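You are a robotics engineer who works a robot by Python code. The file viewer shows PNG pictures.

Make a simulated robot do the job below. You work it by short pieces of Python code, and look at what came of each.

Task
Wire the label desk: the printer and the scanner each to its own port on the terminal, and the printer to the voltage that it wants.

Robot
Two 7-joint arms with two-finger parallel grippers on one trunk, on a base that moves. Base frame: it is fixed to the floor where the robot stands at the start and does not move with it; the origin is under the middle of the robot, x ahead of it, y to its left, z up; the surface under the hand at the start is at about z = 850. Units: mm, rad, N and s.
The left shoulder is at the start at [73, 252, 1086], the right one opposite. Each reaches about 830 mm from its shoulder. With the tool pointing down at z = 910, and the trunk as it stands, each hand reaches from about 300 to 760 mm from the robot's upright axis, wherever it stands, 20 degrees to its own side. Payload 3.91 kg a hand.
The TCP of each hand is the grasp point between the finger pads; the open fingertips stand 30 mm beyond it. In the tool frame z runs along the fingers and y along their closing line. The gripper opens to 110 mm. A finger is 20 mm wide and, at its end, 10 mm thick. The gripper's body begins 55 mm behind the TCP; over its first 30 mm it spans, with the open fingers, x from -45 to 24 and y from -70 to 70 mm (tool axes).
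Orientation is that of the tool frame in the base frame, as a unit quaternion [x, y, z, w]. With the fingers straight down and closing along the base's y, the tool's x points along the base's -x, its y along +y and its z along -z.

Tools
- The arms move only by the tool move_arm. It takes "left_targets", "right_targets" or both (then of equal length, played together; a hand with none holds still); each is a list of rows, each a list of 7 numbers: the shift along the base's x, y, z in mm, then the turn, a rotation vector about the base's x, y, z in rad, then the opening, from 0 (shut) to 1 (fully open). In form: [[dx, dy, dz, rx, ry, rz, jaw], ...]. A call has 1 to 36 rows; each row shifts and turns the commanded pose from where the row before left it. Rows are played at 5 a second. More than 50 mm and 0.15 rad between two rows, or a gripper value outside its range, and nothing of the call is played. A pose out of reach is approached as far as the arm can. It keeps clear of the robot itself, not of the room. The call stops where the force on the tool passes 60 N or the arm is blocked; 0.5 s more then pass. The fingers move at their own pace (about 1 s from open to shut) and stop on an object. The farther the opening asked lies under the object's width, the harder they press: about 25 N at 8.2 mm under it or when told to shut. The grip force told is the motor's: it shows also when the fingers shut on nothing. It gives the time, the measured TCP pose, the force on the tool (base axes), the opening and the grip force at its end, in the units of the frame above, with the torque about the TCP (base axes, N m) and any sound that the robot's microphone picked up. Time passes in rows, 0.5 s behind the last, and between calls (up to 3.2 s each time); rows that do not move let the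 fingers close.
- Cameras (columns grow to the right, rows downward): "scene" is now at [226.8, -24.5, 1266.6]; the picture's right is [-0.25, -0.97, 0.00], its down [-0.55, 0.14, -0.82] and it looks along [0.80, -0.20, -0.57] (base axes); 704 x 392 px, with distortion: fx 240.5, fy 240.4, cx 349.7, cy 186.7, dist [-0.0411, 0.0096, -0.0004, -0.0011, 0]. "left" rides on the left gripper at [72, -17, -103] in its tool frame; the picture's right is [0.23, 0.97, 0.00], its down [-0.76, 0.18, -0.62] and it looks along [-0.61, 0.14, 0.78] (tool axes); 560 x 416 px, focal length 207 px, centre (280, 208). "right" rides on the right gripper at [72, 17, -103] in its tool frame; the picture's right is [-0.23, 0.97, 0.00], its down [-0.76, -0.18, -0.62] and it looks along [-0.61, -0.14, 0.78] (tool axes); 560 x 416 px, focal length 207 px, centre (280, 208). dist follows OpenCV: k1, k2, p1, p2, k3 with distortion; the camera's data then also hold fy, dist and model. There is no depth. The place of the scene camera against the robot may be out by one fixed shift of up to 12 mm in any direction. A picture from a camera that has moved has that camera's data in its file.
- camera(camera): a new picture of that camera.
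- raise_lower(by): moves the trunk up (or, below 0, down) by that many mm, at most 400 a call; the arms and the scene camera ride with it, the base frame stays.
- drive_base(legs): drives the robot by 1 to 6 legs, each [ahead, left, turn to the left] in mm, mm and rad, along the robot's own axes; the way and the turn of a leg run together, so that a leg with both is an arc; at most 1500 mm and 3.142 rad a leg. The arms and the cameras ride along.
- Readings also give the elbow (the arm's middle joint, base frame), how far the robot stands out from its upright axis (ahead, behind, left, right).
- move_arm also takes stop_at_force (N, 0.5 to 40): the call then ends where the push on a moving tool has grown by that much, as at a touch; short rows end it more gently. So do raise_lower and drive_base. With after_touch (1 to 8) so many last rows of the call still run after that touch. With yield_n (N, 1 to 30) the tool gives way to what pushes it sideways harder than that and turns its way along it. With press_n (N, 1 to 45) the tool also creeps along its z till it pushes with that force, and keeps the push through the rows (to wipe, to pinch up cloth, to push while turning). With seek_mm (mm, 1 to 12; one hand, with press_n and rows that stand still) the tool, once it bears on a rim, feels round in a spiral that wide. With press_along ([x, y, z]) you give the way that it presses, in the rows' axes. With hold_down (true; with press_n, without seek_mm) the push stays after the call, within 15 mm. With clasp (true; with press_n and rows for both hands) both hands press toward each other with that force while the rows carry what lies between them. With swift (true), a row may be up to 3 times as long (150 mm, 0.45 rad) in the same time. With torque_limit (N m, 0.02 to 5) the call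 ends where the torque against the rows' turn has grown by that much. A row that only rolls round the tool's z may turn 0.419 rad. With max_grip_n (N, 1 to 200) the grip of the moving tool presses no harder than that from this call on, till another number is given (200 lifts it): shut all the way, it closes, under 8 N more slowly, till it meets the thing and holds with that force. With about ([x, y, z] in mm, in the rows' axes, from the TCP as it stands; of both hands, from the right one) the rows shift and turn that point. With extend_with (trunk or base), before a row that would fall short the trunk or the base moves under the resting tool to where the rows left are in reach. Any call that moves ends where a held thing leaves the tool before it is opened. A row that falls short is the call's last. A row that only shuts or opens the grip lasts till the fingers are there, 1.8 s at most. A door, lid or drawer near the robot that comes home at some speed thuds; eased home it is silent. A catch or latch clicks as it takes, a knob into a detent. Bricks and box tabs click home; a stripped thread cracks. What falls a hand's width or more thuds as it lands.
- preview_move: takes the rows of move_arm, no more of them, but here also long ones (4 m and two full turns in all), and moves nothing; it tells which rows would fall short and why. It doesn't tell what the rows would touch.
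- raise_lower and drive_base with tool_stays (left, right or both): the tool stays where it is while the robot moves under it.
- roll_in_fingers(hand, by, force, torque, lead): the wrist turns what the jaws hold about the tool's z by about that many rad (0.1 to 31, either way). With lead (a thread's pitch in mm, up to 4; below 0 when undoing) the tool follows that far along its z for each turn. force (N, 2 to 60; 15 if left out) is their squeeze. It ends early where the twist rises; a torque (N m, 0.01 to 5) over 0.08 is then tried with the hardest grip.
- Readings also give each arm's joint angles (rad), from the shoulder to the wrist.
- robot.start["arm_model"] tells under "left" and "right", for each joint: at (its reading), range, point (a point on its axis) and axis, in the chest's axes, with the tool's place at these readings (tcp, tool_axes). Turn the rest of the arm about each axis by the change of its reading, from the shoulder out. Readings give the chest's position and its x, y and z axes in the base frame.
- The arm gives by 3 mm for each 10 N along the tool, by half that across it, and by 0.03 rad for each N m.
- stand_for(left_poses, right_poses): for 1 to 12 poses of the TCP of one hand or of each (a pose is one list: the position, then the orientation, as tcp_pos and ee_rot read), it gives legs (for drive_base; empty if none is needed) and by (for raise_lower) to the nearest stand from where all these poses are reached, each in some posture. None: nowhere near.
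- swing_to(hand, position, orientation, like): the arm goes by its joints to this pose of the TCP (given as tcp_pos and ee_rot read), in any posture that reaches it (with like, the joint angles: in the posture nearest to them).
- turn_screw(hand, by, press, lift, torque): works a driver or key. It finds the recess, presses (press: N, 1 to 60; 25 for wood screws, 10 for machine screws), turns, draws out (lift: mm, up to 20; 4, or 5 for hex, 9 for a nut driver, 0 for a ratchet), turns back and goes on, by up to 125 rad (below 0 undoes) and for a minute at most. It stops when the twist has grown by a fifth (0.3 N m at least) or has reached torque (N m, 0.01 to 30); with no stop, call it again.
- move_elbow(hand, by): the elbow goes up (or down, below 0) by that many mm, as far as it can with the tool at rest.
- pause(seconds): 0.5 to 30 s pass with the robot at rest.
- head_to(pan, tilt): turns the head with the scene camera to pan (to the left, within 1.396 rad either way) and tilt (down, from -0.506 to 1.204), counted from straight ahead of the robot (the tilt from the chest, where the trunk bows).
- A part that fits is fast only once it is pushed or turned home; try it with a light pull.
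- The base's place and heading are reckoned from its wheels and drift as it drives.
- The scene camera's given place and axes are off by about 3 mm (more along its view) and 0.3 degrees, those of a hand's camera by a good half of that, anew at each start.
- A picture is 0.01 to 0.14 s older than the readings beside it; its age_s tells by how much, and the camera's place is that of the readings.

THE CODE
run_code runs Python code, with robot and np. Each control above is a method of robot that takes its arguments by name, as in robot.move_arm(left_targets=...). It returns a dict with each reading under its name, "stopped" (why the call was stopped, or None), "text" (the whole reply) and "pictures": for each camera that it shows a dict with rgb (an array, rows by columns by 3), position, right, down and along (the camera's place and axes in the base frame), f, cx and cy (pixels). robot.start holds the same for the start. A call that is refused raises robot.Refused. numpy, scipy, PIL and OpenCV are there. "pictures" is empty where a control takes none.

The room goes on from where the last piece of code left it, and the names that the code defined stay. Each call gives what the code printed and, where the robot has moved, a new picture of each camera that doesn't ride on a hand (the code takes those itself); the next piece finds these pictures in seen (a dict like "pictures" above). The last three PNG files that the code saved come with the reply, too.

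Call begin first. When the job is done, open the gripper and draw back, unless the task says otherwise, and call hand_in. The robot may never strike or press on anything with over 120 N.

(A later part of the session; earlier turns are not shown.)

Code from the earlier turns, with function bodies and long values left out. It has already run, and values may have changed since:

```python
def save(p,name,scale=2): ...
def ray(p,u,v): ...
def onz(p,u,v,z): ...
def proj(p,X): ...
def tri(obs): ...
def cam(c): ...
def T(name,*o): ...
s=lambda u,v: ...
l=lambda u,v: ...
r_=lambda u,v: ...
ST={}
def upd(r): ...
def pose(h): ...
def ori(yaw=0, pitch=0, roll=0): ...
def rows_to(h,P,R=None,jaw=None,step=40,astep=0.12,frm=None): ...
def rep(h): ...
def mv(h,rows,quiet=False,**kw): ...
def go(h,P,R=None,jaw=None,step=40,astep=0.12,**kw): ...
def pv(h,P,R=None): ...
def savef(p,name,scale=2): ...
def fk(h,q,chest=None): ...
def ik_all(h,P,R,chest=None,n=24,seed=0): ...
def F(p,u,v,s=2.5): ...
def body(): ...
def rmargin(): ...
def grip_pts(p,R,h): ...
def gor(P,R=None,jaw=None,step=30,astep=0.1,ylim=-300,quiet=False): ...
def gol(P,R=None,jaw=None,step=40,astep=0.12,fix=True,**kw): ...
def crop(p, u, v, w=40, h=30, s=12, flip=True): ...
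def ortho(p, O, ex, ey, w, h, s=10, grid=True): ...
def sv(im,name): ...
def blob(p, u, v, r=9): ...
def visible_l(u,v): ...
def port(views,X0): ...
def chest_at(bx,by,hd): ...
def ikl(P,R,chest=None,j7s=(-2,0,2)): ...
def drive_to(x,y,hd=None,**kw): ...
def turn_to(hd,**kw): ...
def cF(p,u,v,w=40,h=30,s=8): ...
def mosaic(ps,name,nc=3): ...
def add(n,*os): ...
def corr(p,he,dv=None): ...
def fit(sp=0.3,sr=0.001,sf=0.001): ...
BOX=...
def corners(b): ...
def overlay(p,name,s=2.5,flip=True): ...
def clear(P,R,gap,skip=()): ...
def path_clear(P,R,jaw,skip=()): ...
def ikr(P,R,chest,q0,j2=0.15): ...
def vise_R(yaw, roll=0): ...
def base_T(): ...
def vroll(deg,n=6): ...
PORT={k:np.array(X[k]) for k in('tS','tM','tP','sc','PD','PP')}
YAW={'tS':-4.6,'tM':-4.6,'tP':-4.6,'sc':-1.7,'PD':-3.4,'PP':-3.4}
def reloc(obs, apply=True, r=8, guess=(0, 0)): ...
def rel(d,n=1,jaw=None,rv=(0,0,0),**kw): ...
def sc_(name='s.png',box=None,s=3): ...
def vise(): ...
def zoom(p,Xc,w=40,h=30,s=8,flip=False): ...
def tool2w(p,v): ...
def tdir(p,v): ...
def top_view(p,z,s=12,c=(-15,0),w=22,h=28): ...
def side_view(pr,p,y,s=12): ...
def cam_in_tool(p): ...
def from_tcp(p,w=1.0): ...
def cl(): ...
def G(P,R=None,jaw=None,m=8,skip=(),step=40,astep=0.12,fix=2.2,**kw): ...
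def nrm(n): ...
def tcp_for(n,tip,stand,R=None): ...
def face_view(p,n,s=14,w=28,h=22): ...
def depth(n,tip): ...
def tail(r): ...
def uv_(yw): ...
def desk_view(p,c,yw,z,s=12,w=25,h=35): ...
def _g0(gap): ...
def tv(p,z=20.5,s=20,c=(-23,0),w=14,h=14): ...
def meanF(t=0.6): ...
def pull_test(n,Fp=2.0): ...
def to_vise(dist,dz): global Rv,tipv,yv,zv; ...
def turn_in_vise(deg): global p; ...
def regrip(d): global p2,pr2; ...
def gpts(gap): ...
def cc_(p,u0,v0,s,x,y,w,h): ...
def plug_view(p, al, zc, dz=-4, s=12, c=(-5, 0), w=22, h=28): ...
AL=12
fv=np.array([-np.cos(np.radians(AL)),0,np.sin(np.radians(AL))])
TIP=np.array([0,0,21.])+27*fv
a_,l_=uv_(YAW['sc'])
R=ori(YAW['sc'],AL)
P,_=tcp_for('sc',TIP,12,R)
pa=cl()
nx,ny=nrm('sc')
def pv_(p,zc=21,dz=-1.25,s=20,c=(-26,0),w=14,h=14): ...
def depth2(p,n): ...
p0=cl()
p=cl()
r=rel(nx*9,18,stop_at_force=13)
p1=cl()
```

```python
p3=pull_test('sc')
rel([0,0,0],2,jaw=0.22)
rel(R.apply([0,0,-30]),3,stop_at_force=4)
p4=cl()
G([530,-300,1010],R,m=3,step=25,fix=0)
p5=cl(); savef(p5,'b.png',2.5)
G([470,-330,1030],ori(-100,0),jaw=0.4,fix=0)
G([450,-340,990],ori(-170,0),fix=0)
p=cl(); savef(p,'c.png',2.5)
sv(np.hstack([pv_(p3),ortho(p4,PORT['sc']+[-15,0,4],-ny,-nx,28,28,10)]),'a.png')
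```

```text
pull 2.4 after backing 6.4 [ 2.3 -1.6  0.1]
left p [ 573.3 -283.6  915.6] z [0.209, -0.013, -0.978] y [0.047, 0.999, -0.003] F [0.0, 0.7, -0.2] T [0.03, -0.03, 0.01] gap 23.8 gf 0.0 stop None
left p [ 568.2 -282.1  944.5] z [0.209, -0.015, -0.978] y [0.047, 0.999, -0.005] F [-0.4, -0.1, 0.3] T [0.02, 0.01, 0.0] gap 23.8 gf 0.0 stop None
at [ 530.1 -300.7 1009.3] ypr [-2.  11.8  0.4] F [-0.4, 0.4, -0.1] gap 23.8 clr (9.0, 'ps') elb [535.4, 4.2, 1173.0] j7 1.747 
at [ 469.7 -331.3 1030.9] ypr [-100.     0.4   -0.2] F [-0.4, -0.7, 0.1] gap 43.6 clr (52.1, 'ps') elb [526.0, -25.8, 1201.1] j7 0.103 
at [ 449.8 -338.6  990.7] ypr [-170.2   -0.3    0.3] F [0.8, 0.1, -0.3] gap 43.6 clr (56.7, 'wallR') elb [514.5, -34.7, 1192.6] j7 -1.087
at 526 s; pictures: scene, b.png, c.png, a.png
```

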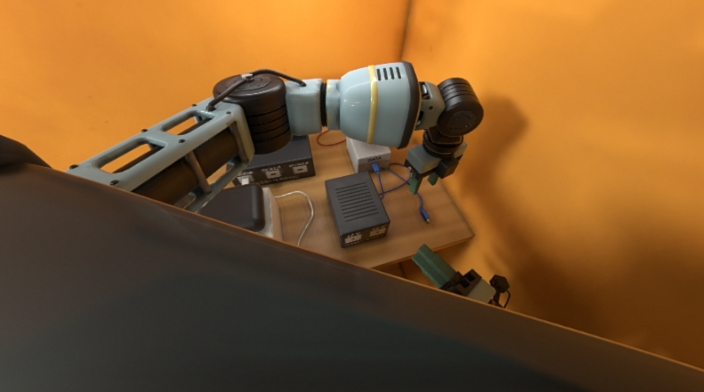

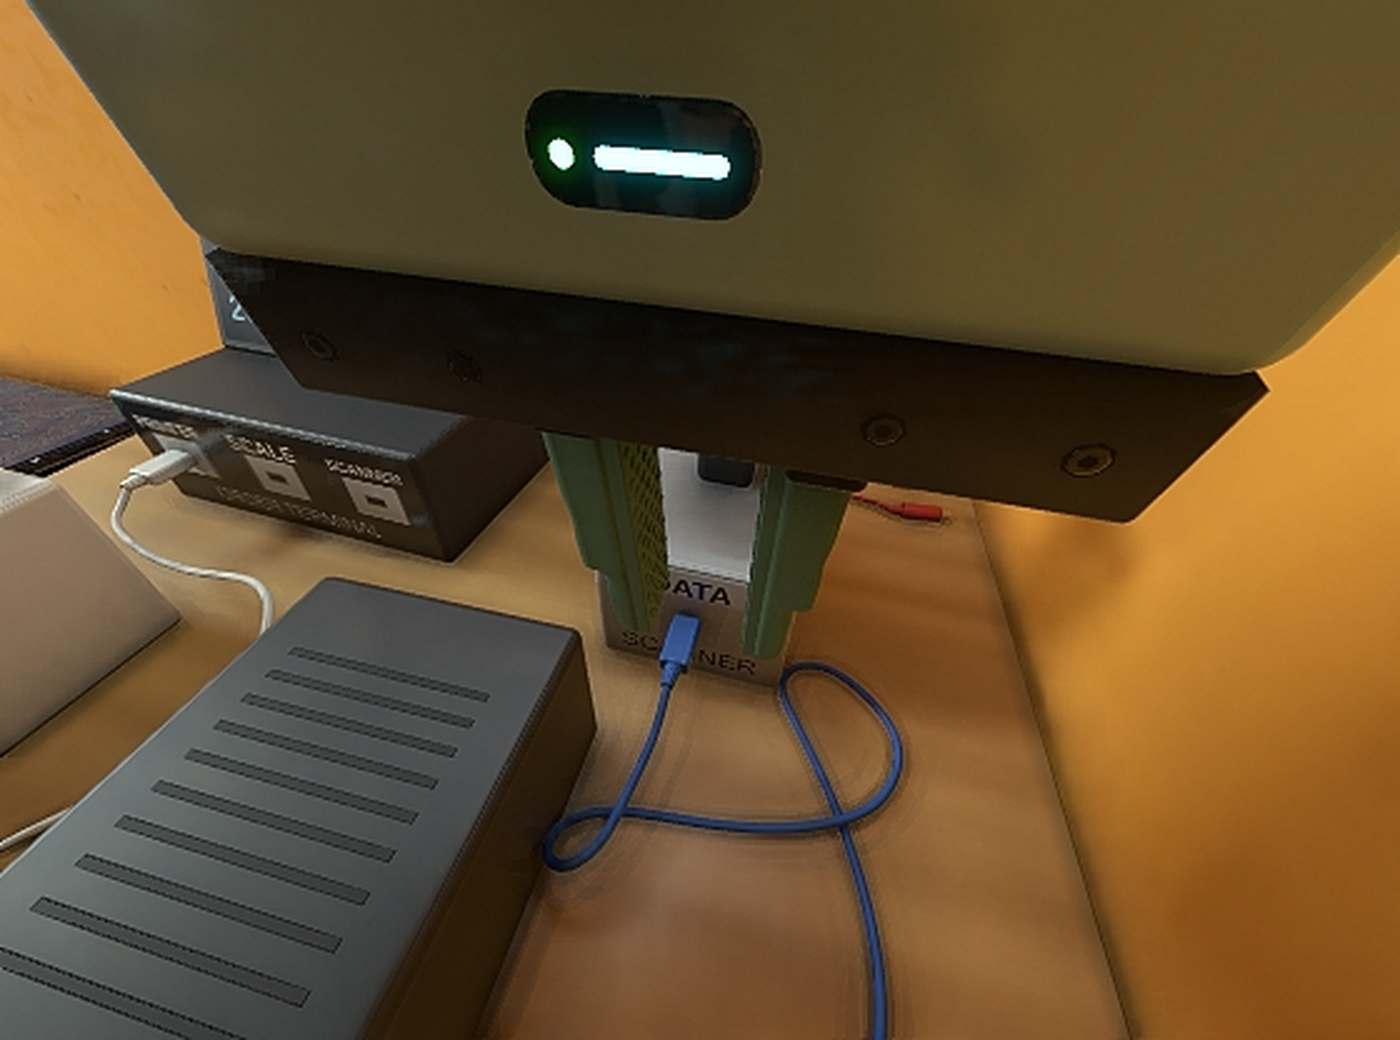

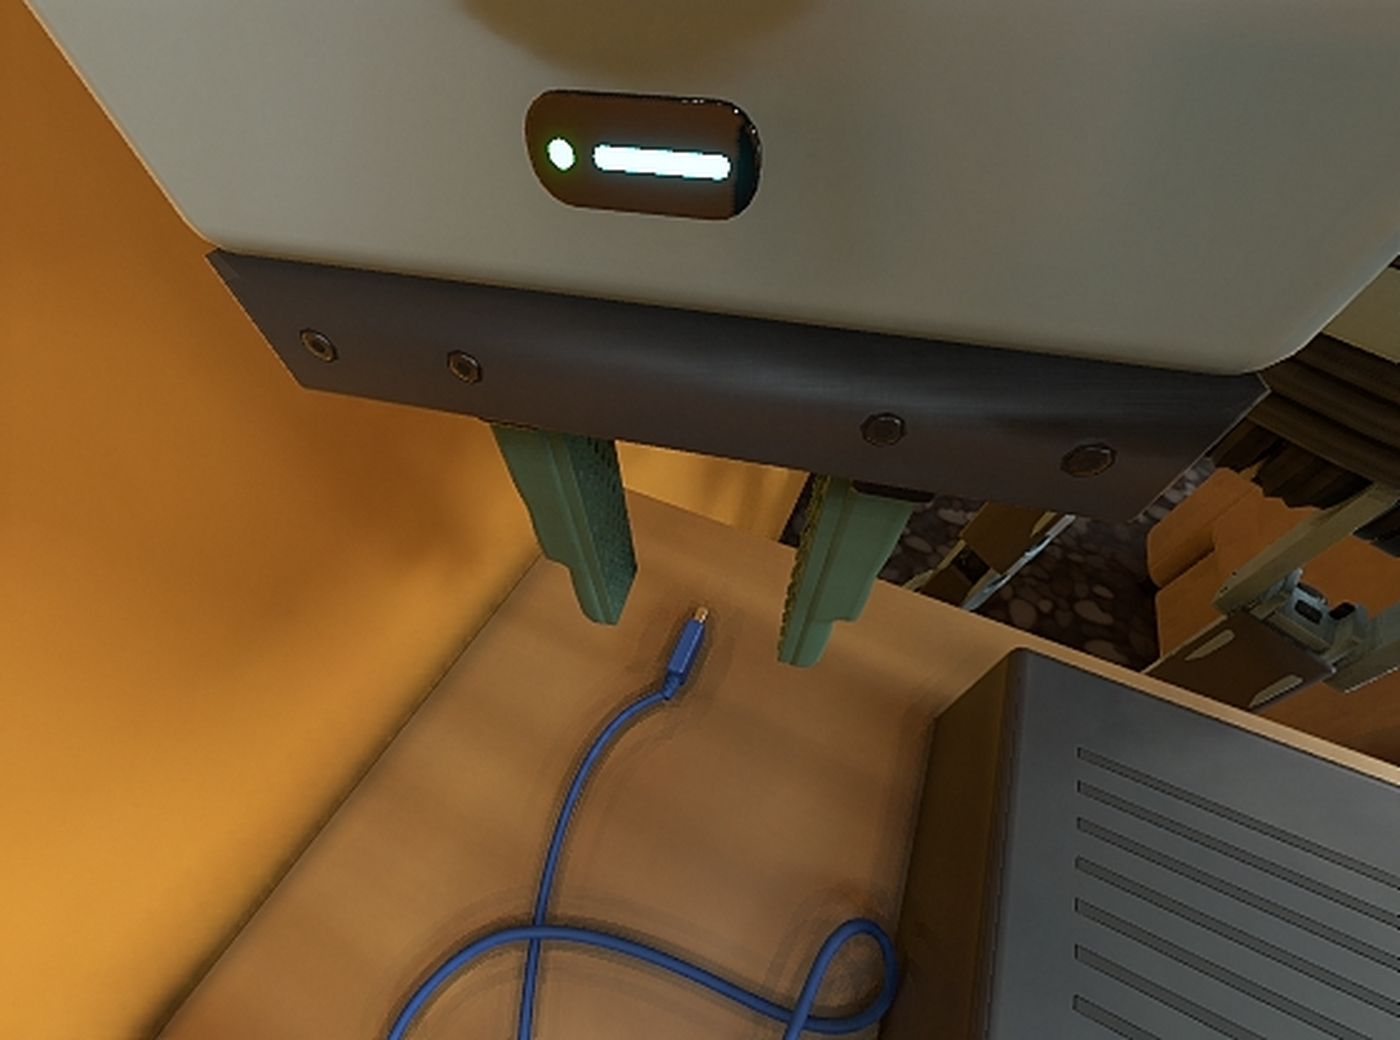

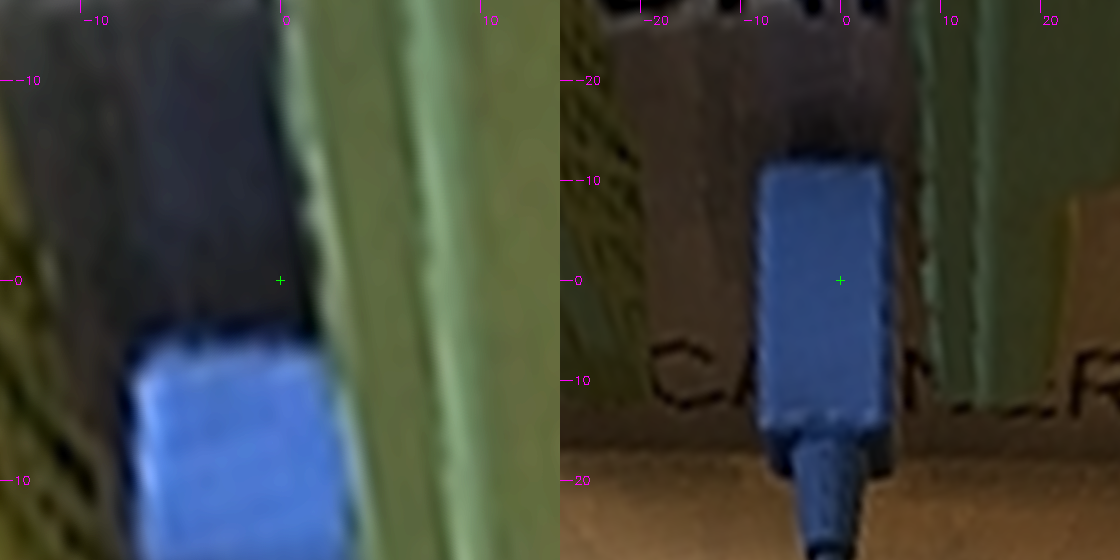

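```python
vroll(90)
a=onz(*F(p,696,620),867.3); b=onz(*F(p,675,671),867.3); print(a,b)
yw=np.degrees(np.arctan2(*(a-b)[1::-1])); c=(a+b)/2; print(yw,c,np.linalg.norm(a-b))
ax,lf=uv_(yw); g=c-8*ax; Rg=ori(yw,0)
G([g[0],g[1],940],Rg,jaw=22/110)
G([g[0],g[1],903],Rg,m=4,step=15,stop_at_force=3)
p=cl(); sv(ortho(p,[*g[:2],867.3],-lf,-ax,25,35,12),'a.png'); print(tool2w(p,[0,0,30])-g)
```

```text
right p [ 285.4 -266.6  959.6] z [0.932, 0.361, 0.003] y [-0.361, 0.932, 0.002] F [0.4, -0.2, 0.3] T [0.02, -0.01, 0.0] gap 32.7 gf 0.0 stop None
    [-147.4, -159.7, 951.5] [-0.384, -0.017, -0.038, 2.203, -1.682, 0.974, 1.714] 119
[ 409.04 -359.45  867.3 ] [ 436.16 -358.    867.3 ]
-176.94178847908742 [ 422.6  -358.72  867.3 ] 27.160943012058702
at [ 430.  -358.4  938.2] ypr [-177.1   -0.1    0.1] F [-0.6, -0.3, 0.6] gap 21.8 clr (40.2, 'wallR') elb [490.4, -54.4, 1168.1] j7 -1.23 
at [ 431.5 -360.   903.2] ypr [-177.1   -0.1    0. ] F [-0.5, -1.0, 0.2] gap 21.8 clr (22.7, 'desk') elb [478.8, -58.7, 1147.3] j7 -1.262 
[ 0.15 -0.58  5.88]
at 532 s; pictures: scene, a.png
```

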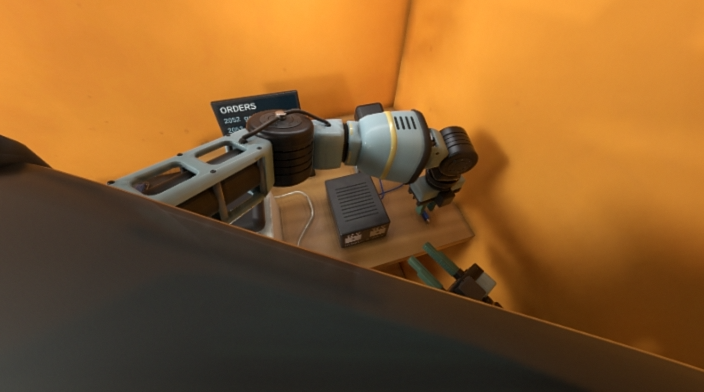

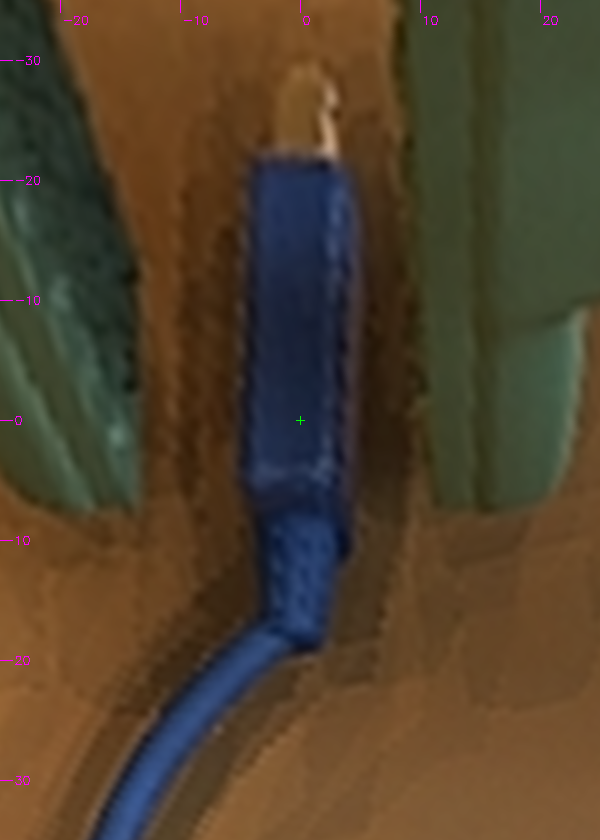

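```python
r=rel([0,0,-18.7],5,stop_at_force=3); assert not r['stopped']
zg=pose('left')[0][2]
rel([0,0,0],2,jaw=0.0); assert 7<ST['left_finger_gap']<9
rel([0,5,30],3,stop_at_force=4)
G([420,-330,990],ori(-172,0),step=20,fix=0,stop_at_force=3)
p=cl(); sv(top_view(p,zg-867.3),'b.png')
to_vise(15,zg-858.8)
```

```text
left p [ 430.1 -359.8  884.2] z [0.002, 0.0, -1.0] y [0.05, -0.999, 0.0] F [-0.5, -0.2, -0.1] T [0.01, -0.02, 0.01] gap 21.8 gf 0.1 stop None
left p [ 430.1 -359.8  884.1] z [0.002, 0.0, -1.0] y [0.05, -0.999, 0.0] F [0.2, -0.7, 0.9] T [0.04, -0.02, -0.01] gap 8.1 gf 25.2 stop None
left p [ 430.9 -354.1  915.7] z [0.002, -0.002, -1.0] y [0.05, -0.999, 0.002] F [1.2, 0.1, 0.1] T [-0.02, 0.01, -0.01] gap 8.1 gf 25.0 stop None
at [ 419.6 -328.7  989.9] ypr [-171.7    0.4   -0.1] F [-0.9, -0.6, -0.2] gap 8.1 clr (42.8, 'desk') elb [513.5, -37.1, 1189.0] j7 -1.023 
at [ 361.1 -239.   984.7] ypr [-159.    -0.1    0. ] F [-0.3, 0.7, 0.5] gap 8.0 clr (31.7, 'ps') elb [538.1, 8.8, 1173.1] j7 -0.489 
at [ 328.3 -251.2  986.5] ypr [-159.    -0.1    0. ] F [-0.3, 0.4, -0.6] gap 8.0 clr (41.6, 'ps') elb [521.8, -11.3, 1170.1] j7 -0.415
at 547 s; pictures: scene, b.png, a.png
```

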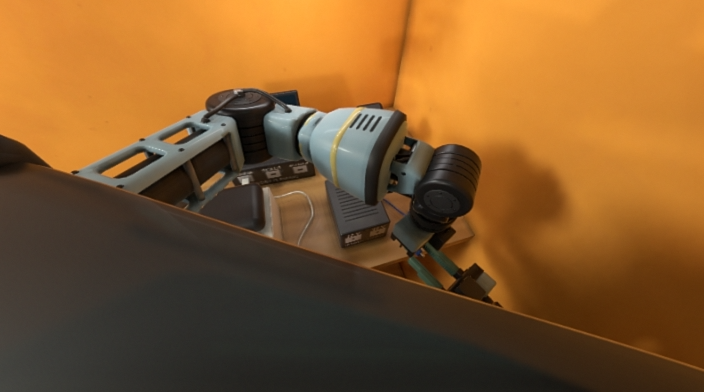

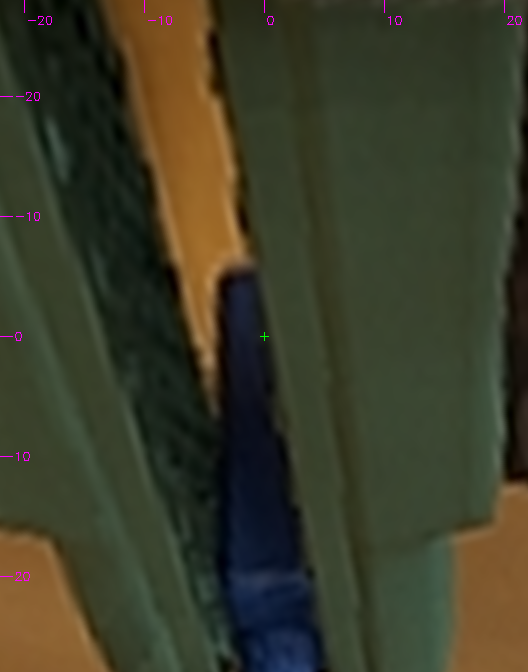

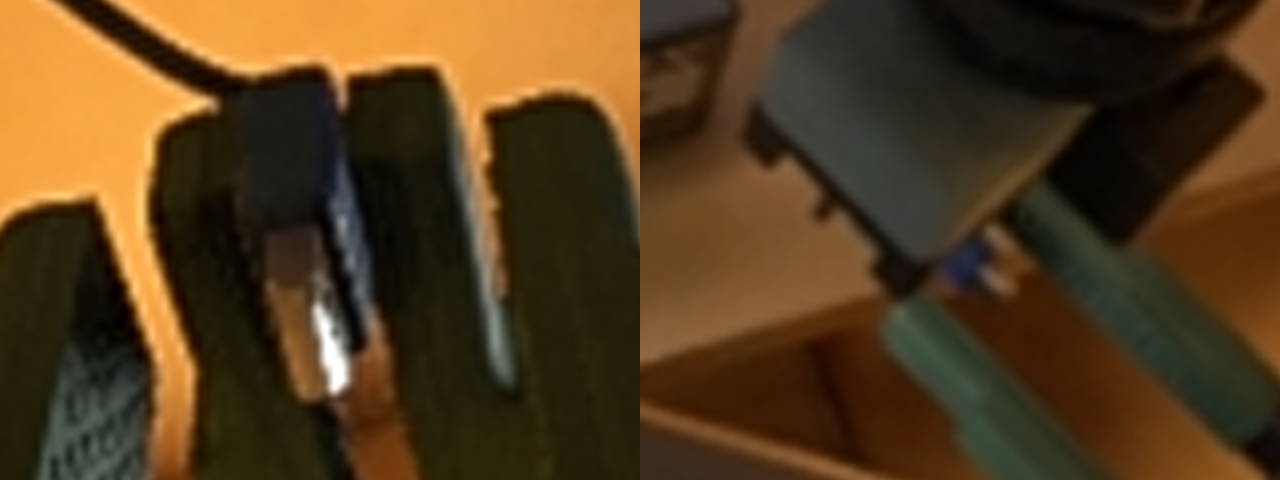

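```python
import inspect
print(PORT, YAW, BOX)
p=cl(); savef(p,'a.png',2.5)
print(pose('left'), pose('right'))
```

```text
{'tS': array([647.87, -80.28, 895.4 ]), 'tM': array([654.55,  -5.92, 895.4 ]), 'tP': array([661.28,  67.95, 895.4 ]), 'sc': array([ 602.31, -285.69,  895.4 ]), 'PD': array([388.41,  50.19, 895.4 ]), 'PP': array([394.23, 134.35, 895.4 ])} {'tS': np.float64(-5.171803786529913), 'tM': np.float64(-5.171803786529913), 'tP': np.float64(-5.171803786529913), 'sc': np.float64(-2.2718037865299125), 'PD': np.float64(-3.9718037865299127), 'PP': np.float64(-3.9718037865299127)} {'printer': ([385.52115833171723, 18.710404939246963], np.float64(-3.9718037865299127), 190, 150, 850, 956), 'lid': ([455.53763183150494, 20.011726826227097], np.float64(-3.9718037865299127), 115, 138, 956, 995), 'term': ([644.3709219200222, -117.87963822012335], np.float64(-5.171803786529913), 150, 224, 850, 936), 'screen': ([721.10721924613, -124.64577985913571], np.float64(-5.171803786529913), 62, 224, 936, 990), 'ps': ([401.8755934938334, -246.46601265954354], np.float64(-2.2718037865299125), 158, 119, 850, 930), 'scn': ([600.0174097041979, -333.4477387223097], np.float64(-2.2718037865299125), 128, 96, 850, 930), 'head': ([619.864650924108, -322.41665230043884], np.float64(-2.2718037865299125), 82, 72, 970, 1042), 'neck': ([662.3236926905976, -303.0680234435471], np.float64(-2.2718037865299125), 28, 28, 930, 975), 'screen2': ([741.0862638924104, -126.8452741241719], np.float64(-5.171803786529913), 42, 224, 990, 1060), 'desk': ([328.29438866841826, -504.7445566705403], np.float64(-2.2718037865299125), 560, 745, 815, 850.3), 'wallR': ([-500.13313449178, -465.95891261379296], -1.7, 2000, 30, 0, 2500), 'wallB': ([869.2694286391225, -610.1485704873533], np.float64(-2.2718037865299125), 50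, 2000, 0, 2500), 'shelf': ([630.4789434203484, -487.7594199511131], np.float64(-2.2718037865299125), 260, 710, 1385, 1430), 'table': ([283.03129012677175, 270.74577332101376], np.float64(-2.2718037865299125), 600, 1200, 700, 790), 'chair': ([-696.8201105328538, 290.5253745649649], np.float64(-0.5718037865299126), 800, 700, 0, 900)}
(array([ 328.5, -251.1,  986.4]), Rotation.from_matrix(array([[ 0.93,  0.36,  0.  ],
                            [ 0.36, -0.93,  0.  ],
                            [ 0.  ,  0.  , -1.  ]]))) (array([ 285.4, -266.4,  959.7]), Rotation.from_matrix(array([[ 0.  , -0.36,  0.93],
                            [ 0.  ,  0.93,  0.36],
                            [-1.  , -0.  ,  0.  ]])))
at 548 s; pictures: scene, a.png
```

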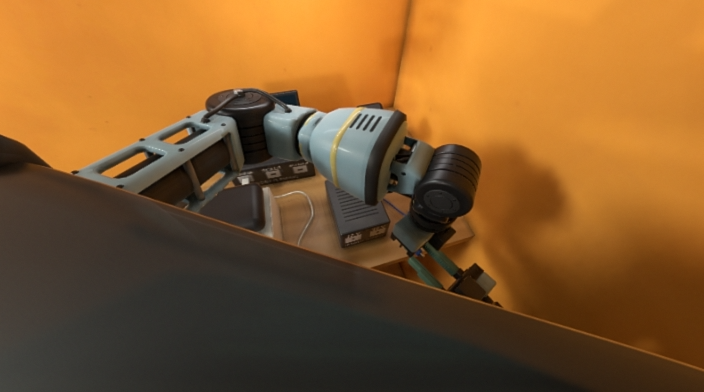

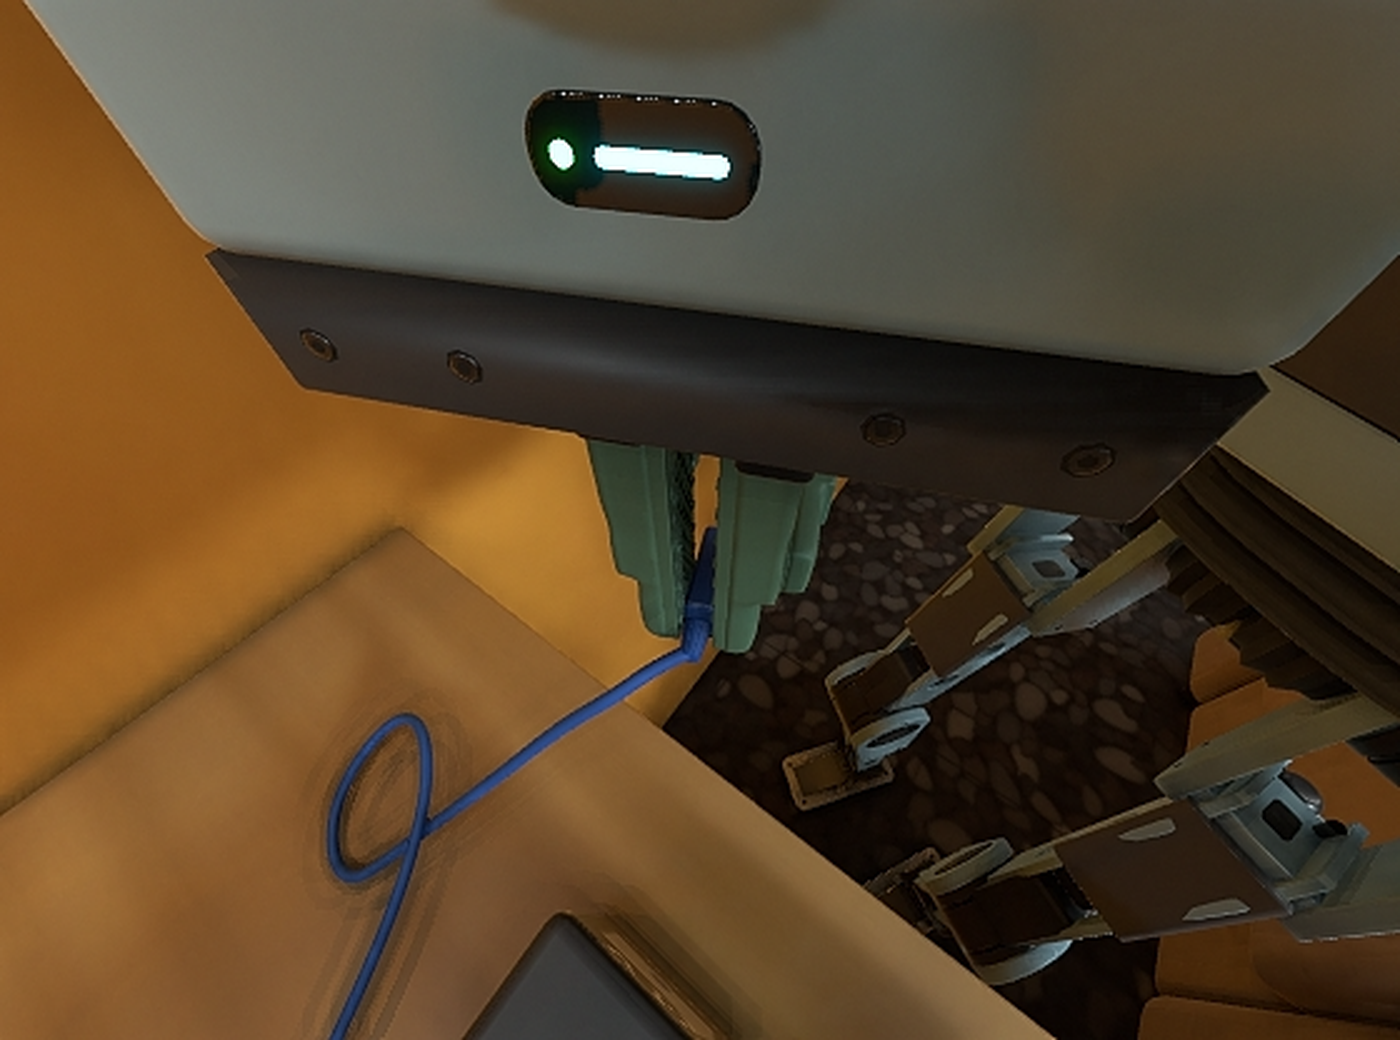

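```python
turn_in_vise(-90)
print(ST['right_finger_gap'], ST['left_finger_gap'])
savef(p,'b.png',2.5)
```

```text
right p [ 285.5 -266.6  959.7] z [0.934, 0.357, 0.004] y [-0.357, 0.934, 0.001] F [-0.2, -0.9, 0.2] T [0.01, -0.01, -0.02] gap 7.8 gf 25.5 stop None
left p [ 328.5 -251.   986.4] z [0.002, 0.002, -1.0] y [0.358, -0.934, -0.002] F [-0.7, 0.6, -0.9] T [-0.03, -0.01, -0.02] gap 31.7 gf 0.1 stop None
right p [ 285.5 -266.3  959.7] z [0.934, 0.357, -0.002] y [-0.0, -0.005, -1.0] F [-0.6, 0.3, -0.2] T [-0.01, 0.03, -0.02] gap 7.9 gf 25.1 stop None
    [-159.3, -180.6, 955.4] [-0.38, 0.065, -0.089, 2.206, -1.658, 0.883, 0.152] 104
plug centre tool z 26.6759064582493
7.9 31.7
at 553 s; pictures: scene, a.png, b.png
```

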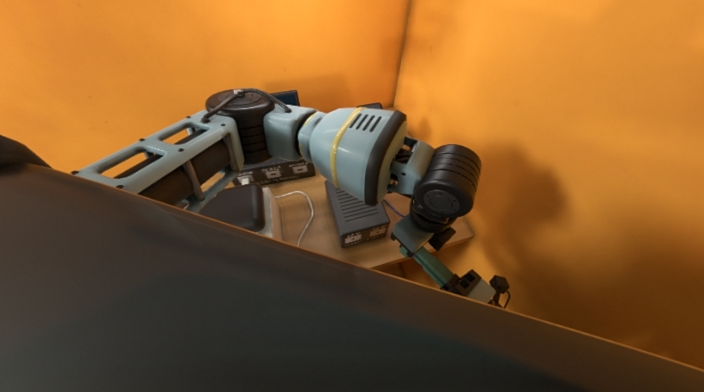

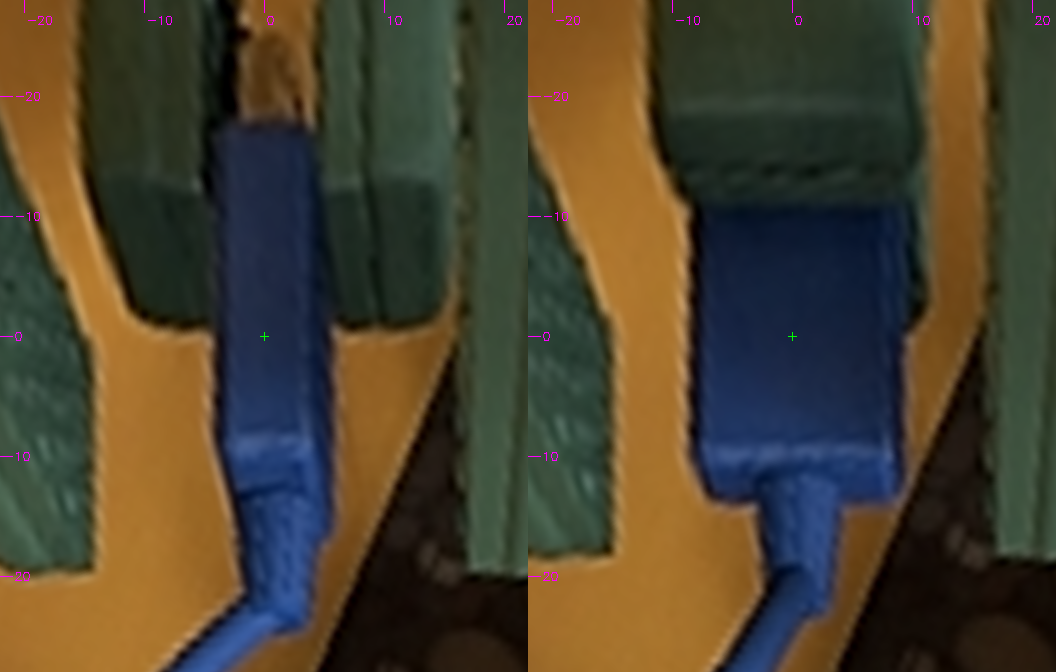

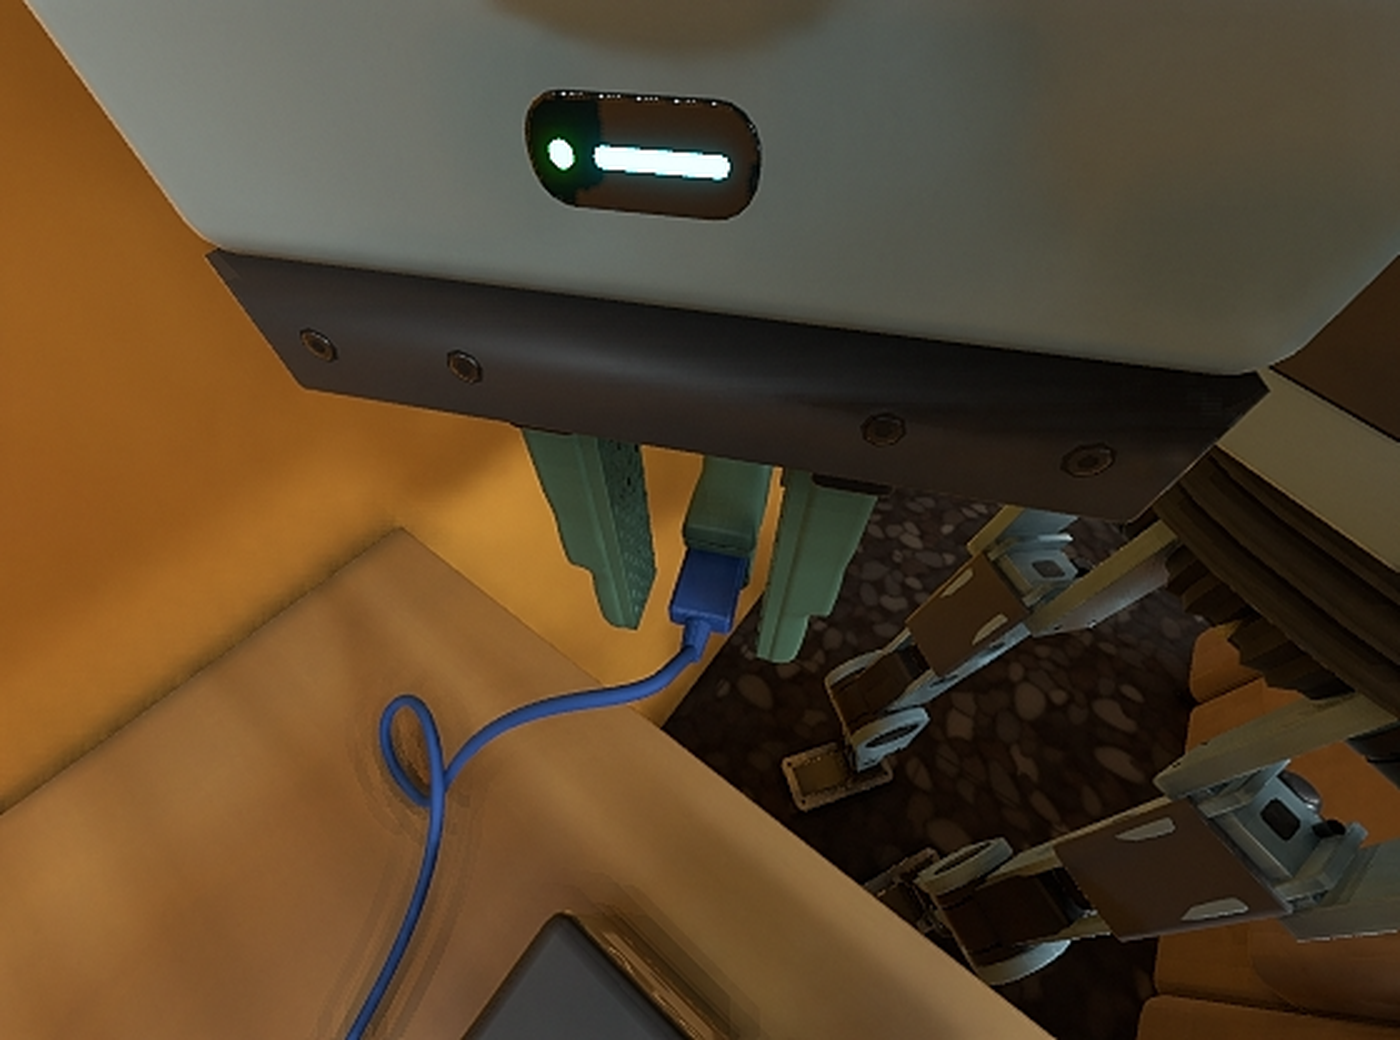

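```python
regrip([-0.7,-0.6,5.2])
print(ST['left_finger_gap'],ST['left_wrist_force'])
```

```text
left p [ 325.5 -250.4  981.6] z [0.002, 0.002, -1.0] y [0.358, -0.934, -0.002] F [0.7, -0.5, -0.4] T [-0.02, 0.03, 0.02] gap 31.7 gf 0.0 stop None
left p [ 325.5 -250.5  981.6] z [0.002, 0.0, -1.0] y [0.358, -0.934, 0.0] F [-1.1, 0.1, -0.1] T [-0.06, -0.01, -0.01] gap 16.9 gf 25.7 stop None
right p [ 285.7 -265.3  960.8] z [0.935, 0.355, 0.001] y [0.001, -0.001, -1.0] F [-0.2, -0.1, 0.5] T [0.04, -0.03, 0.02] gap 33.1 gf 0.1 stop None
left p [ 349.5 -242.   980.9] z [-0.0, 0.002, -1.0] y [0.358, -0.934, -0.002] F [0.8, -0.7, 0.5] T [-0.01, 0.0, -0.01] gap 16.9 gf 25.1 stop None
at [ 362.4 -235.4  981.7] ypr [-50.2   0.3   0.1] F [-0.1, 0.5, 0.4] gap 16.9 clr (31.1, 'ps') elb [530.5, 18.4, 1132.8] j7 1.372 
16.9 [-0.9, -0.9, -0.7]
at 561 s; pictures: scene, a.png, s.png
```

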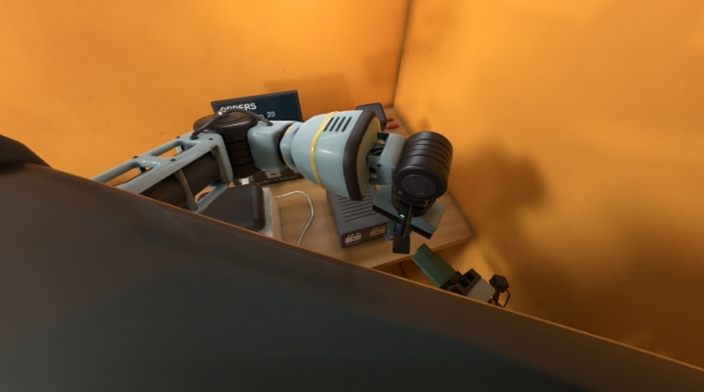

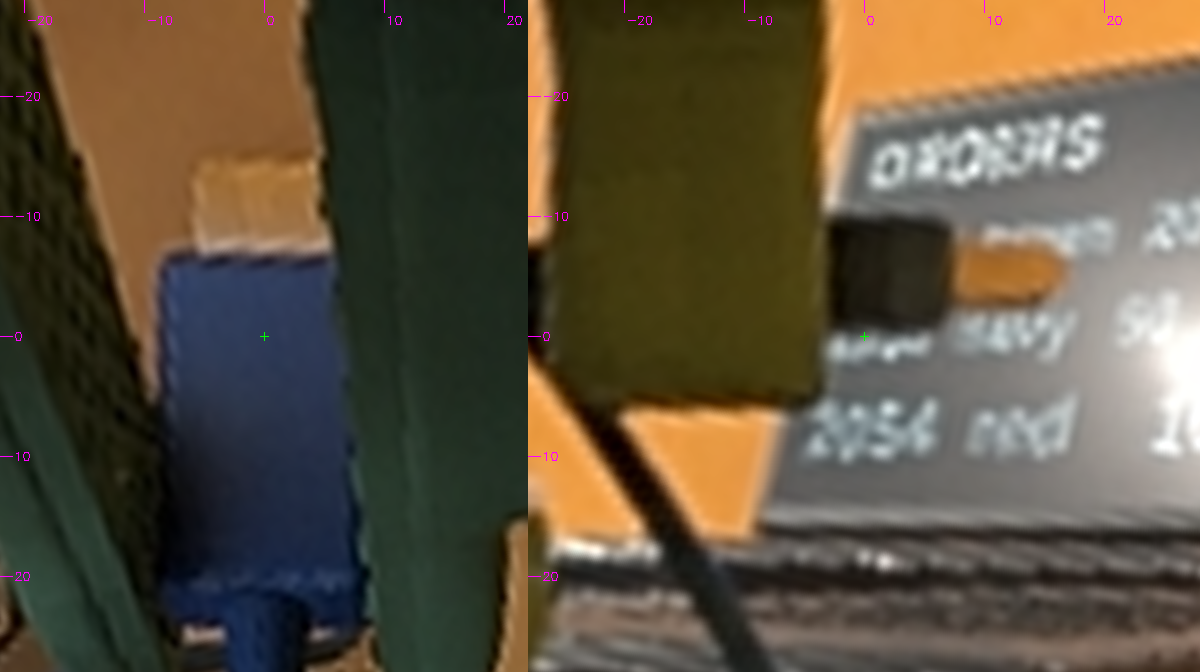

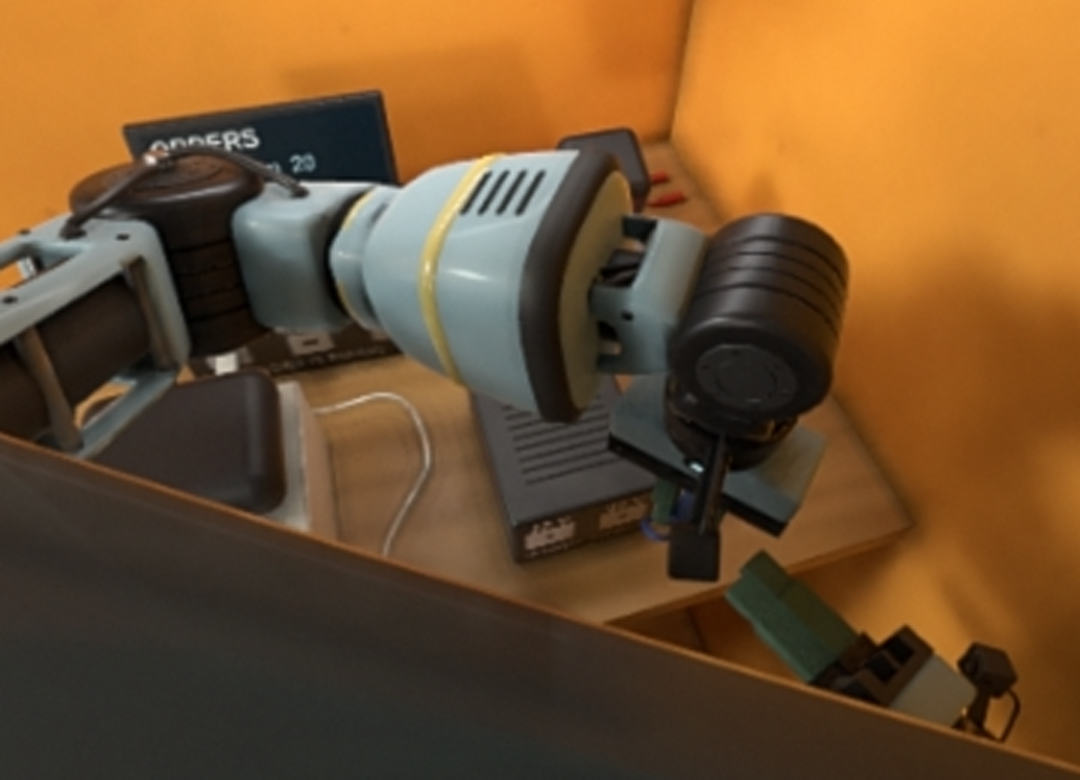

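```python
TIP=np.array([-29.5,0,21.0])
r=G([400,-220,1020],ori(-30,0),step=25,stop_at_force=3)
if not r['stopped']: r=G([500,-140,1020],ori(-10,0),step=25,stop_at_force=3)
p=cl(); savef(p,'a.png',2.5)
```

```text
at [ 399.2 -219.6 1021. ] ypr [-29.9   0.1  -0.4] F [-0.3, -0.4, -0.1] gap 16.9 clr (30.6, 'ps') elb [553.2, 42.5, 1166.1] j7 1.674 
at [ 498.5 -139.8 1019.6] ypr [-9.9 -0.1  0.2] F [-0.5, 1.2, -0.9] gap 16.9 clr (60.0, 'ps') elb [575.4, 158.5, 1172.9] j7 1.756
at 570 s; pictures: scene, a.png
```

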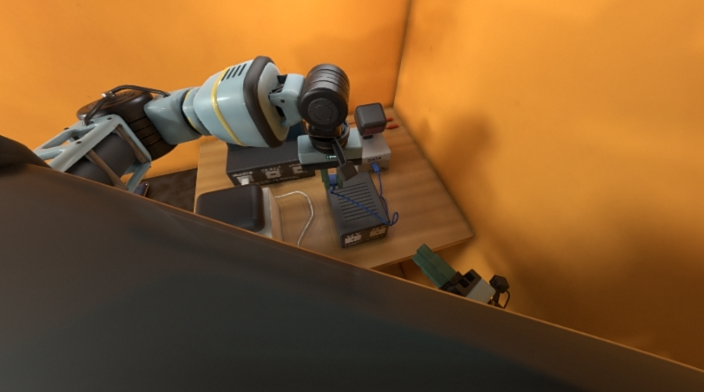

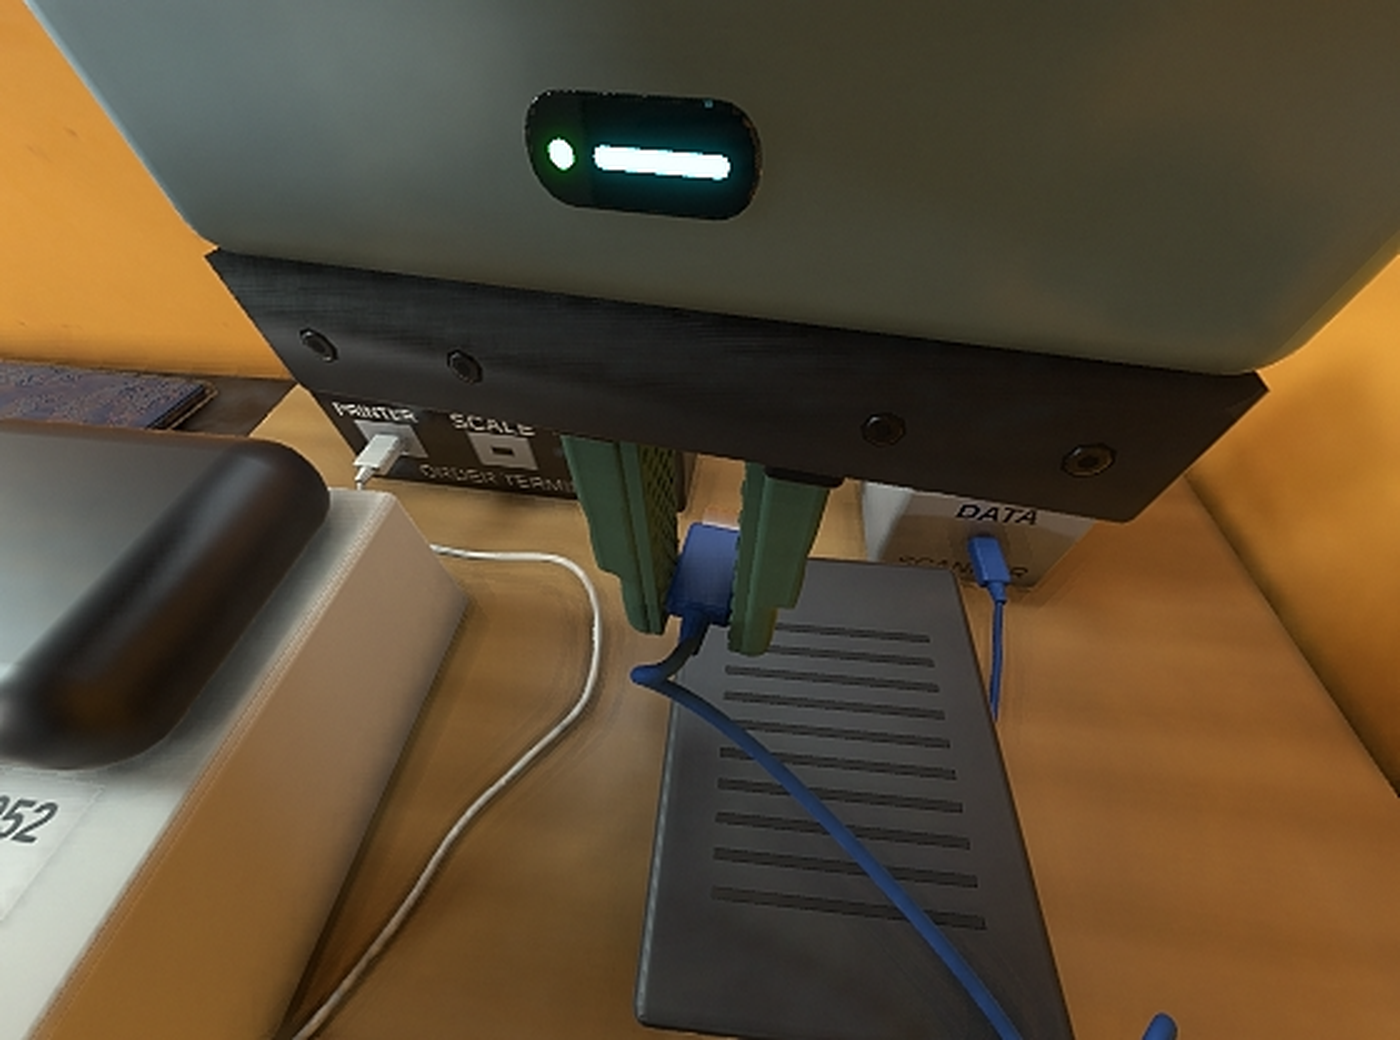

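```python
n='tS'; nx,ny=nrm(n)
P,R=tcp_for(n,TIP,25)
r=G(P+[0,0,70],R,step=25,stop_at_force=3)
if not r['stopped']: r=G(P+[0,0,10],R,step=15,stop_at_force=3,m=5)
p=cl(); savef(p,'a.png',2.5); print(depth2(p,n)); sv(face_view(p,n),'b.png'); sc_(box=(170,60,530,320),s=3)
```

```text
at [592.6 -75.9 988. ] ypr [-5.3  0.1 -0.1] F [-0.5, -1.2, -0.4] gap 16.9 clr (41.6, 'ps') elb [572.8, 232.6, 1171.9] j7 1.501 
at [595.  -75.3 927.3] ypr [-5.3  0.1 -0.1] F [-0.2, -0.3, -0.5] gap 16.9 clr (23.1, 'lid') elb [563.2, 231.3, 1147.5] j7 1.471 
[-24.1   0.8  11.7]
at 580 s; pictures: scene, a.png, b.png, s.png
```

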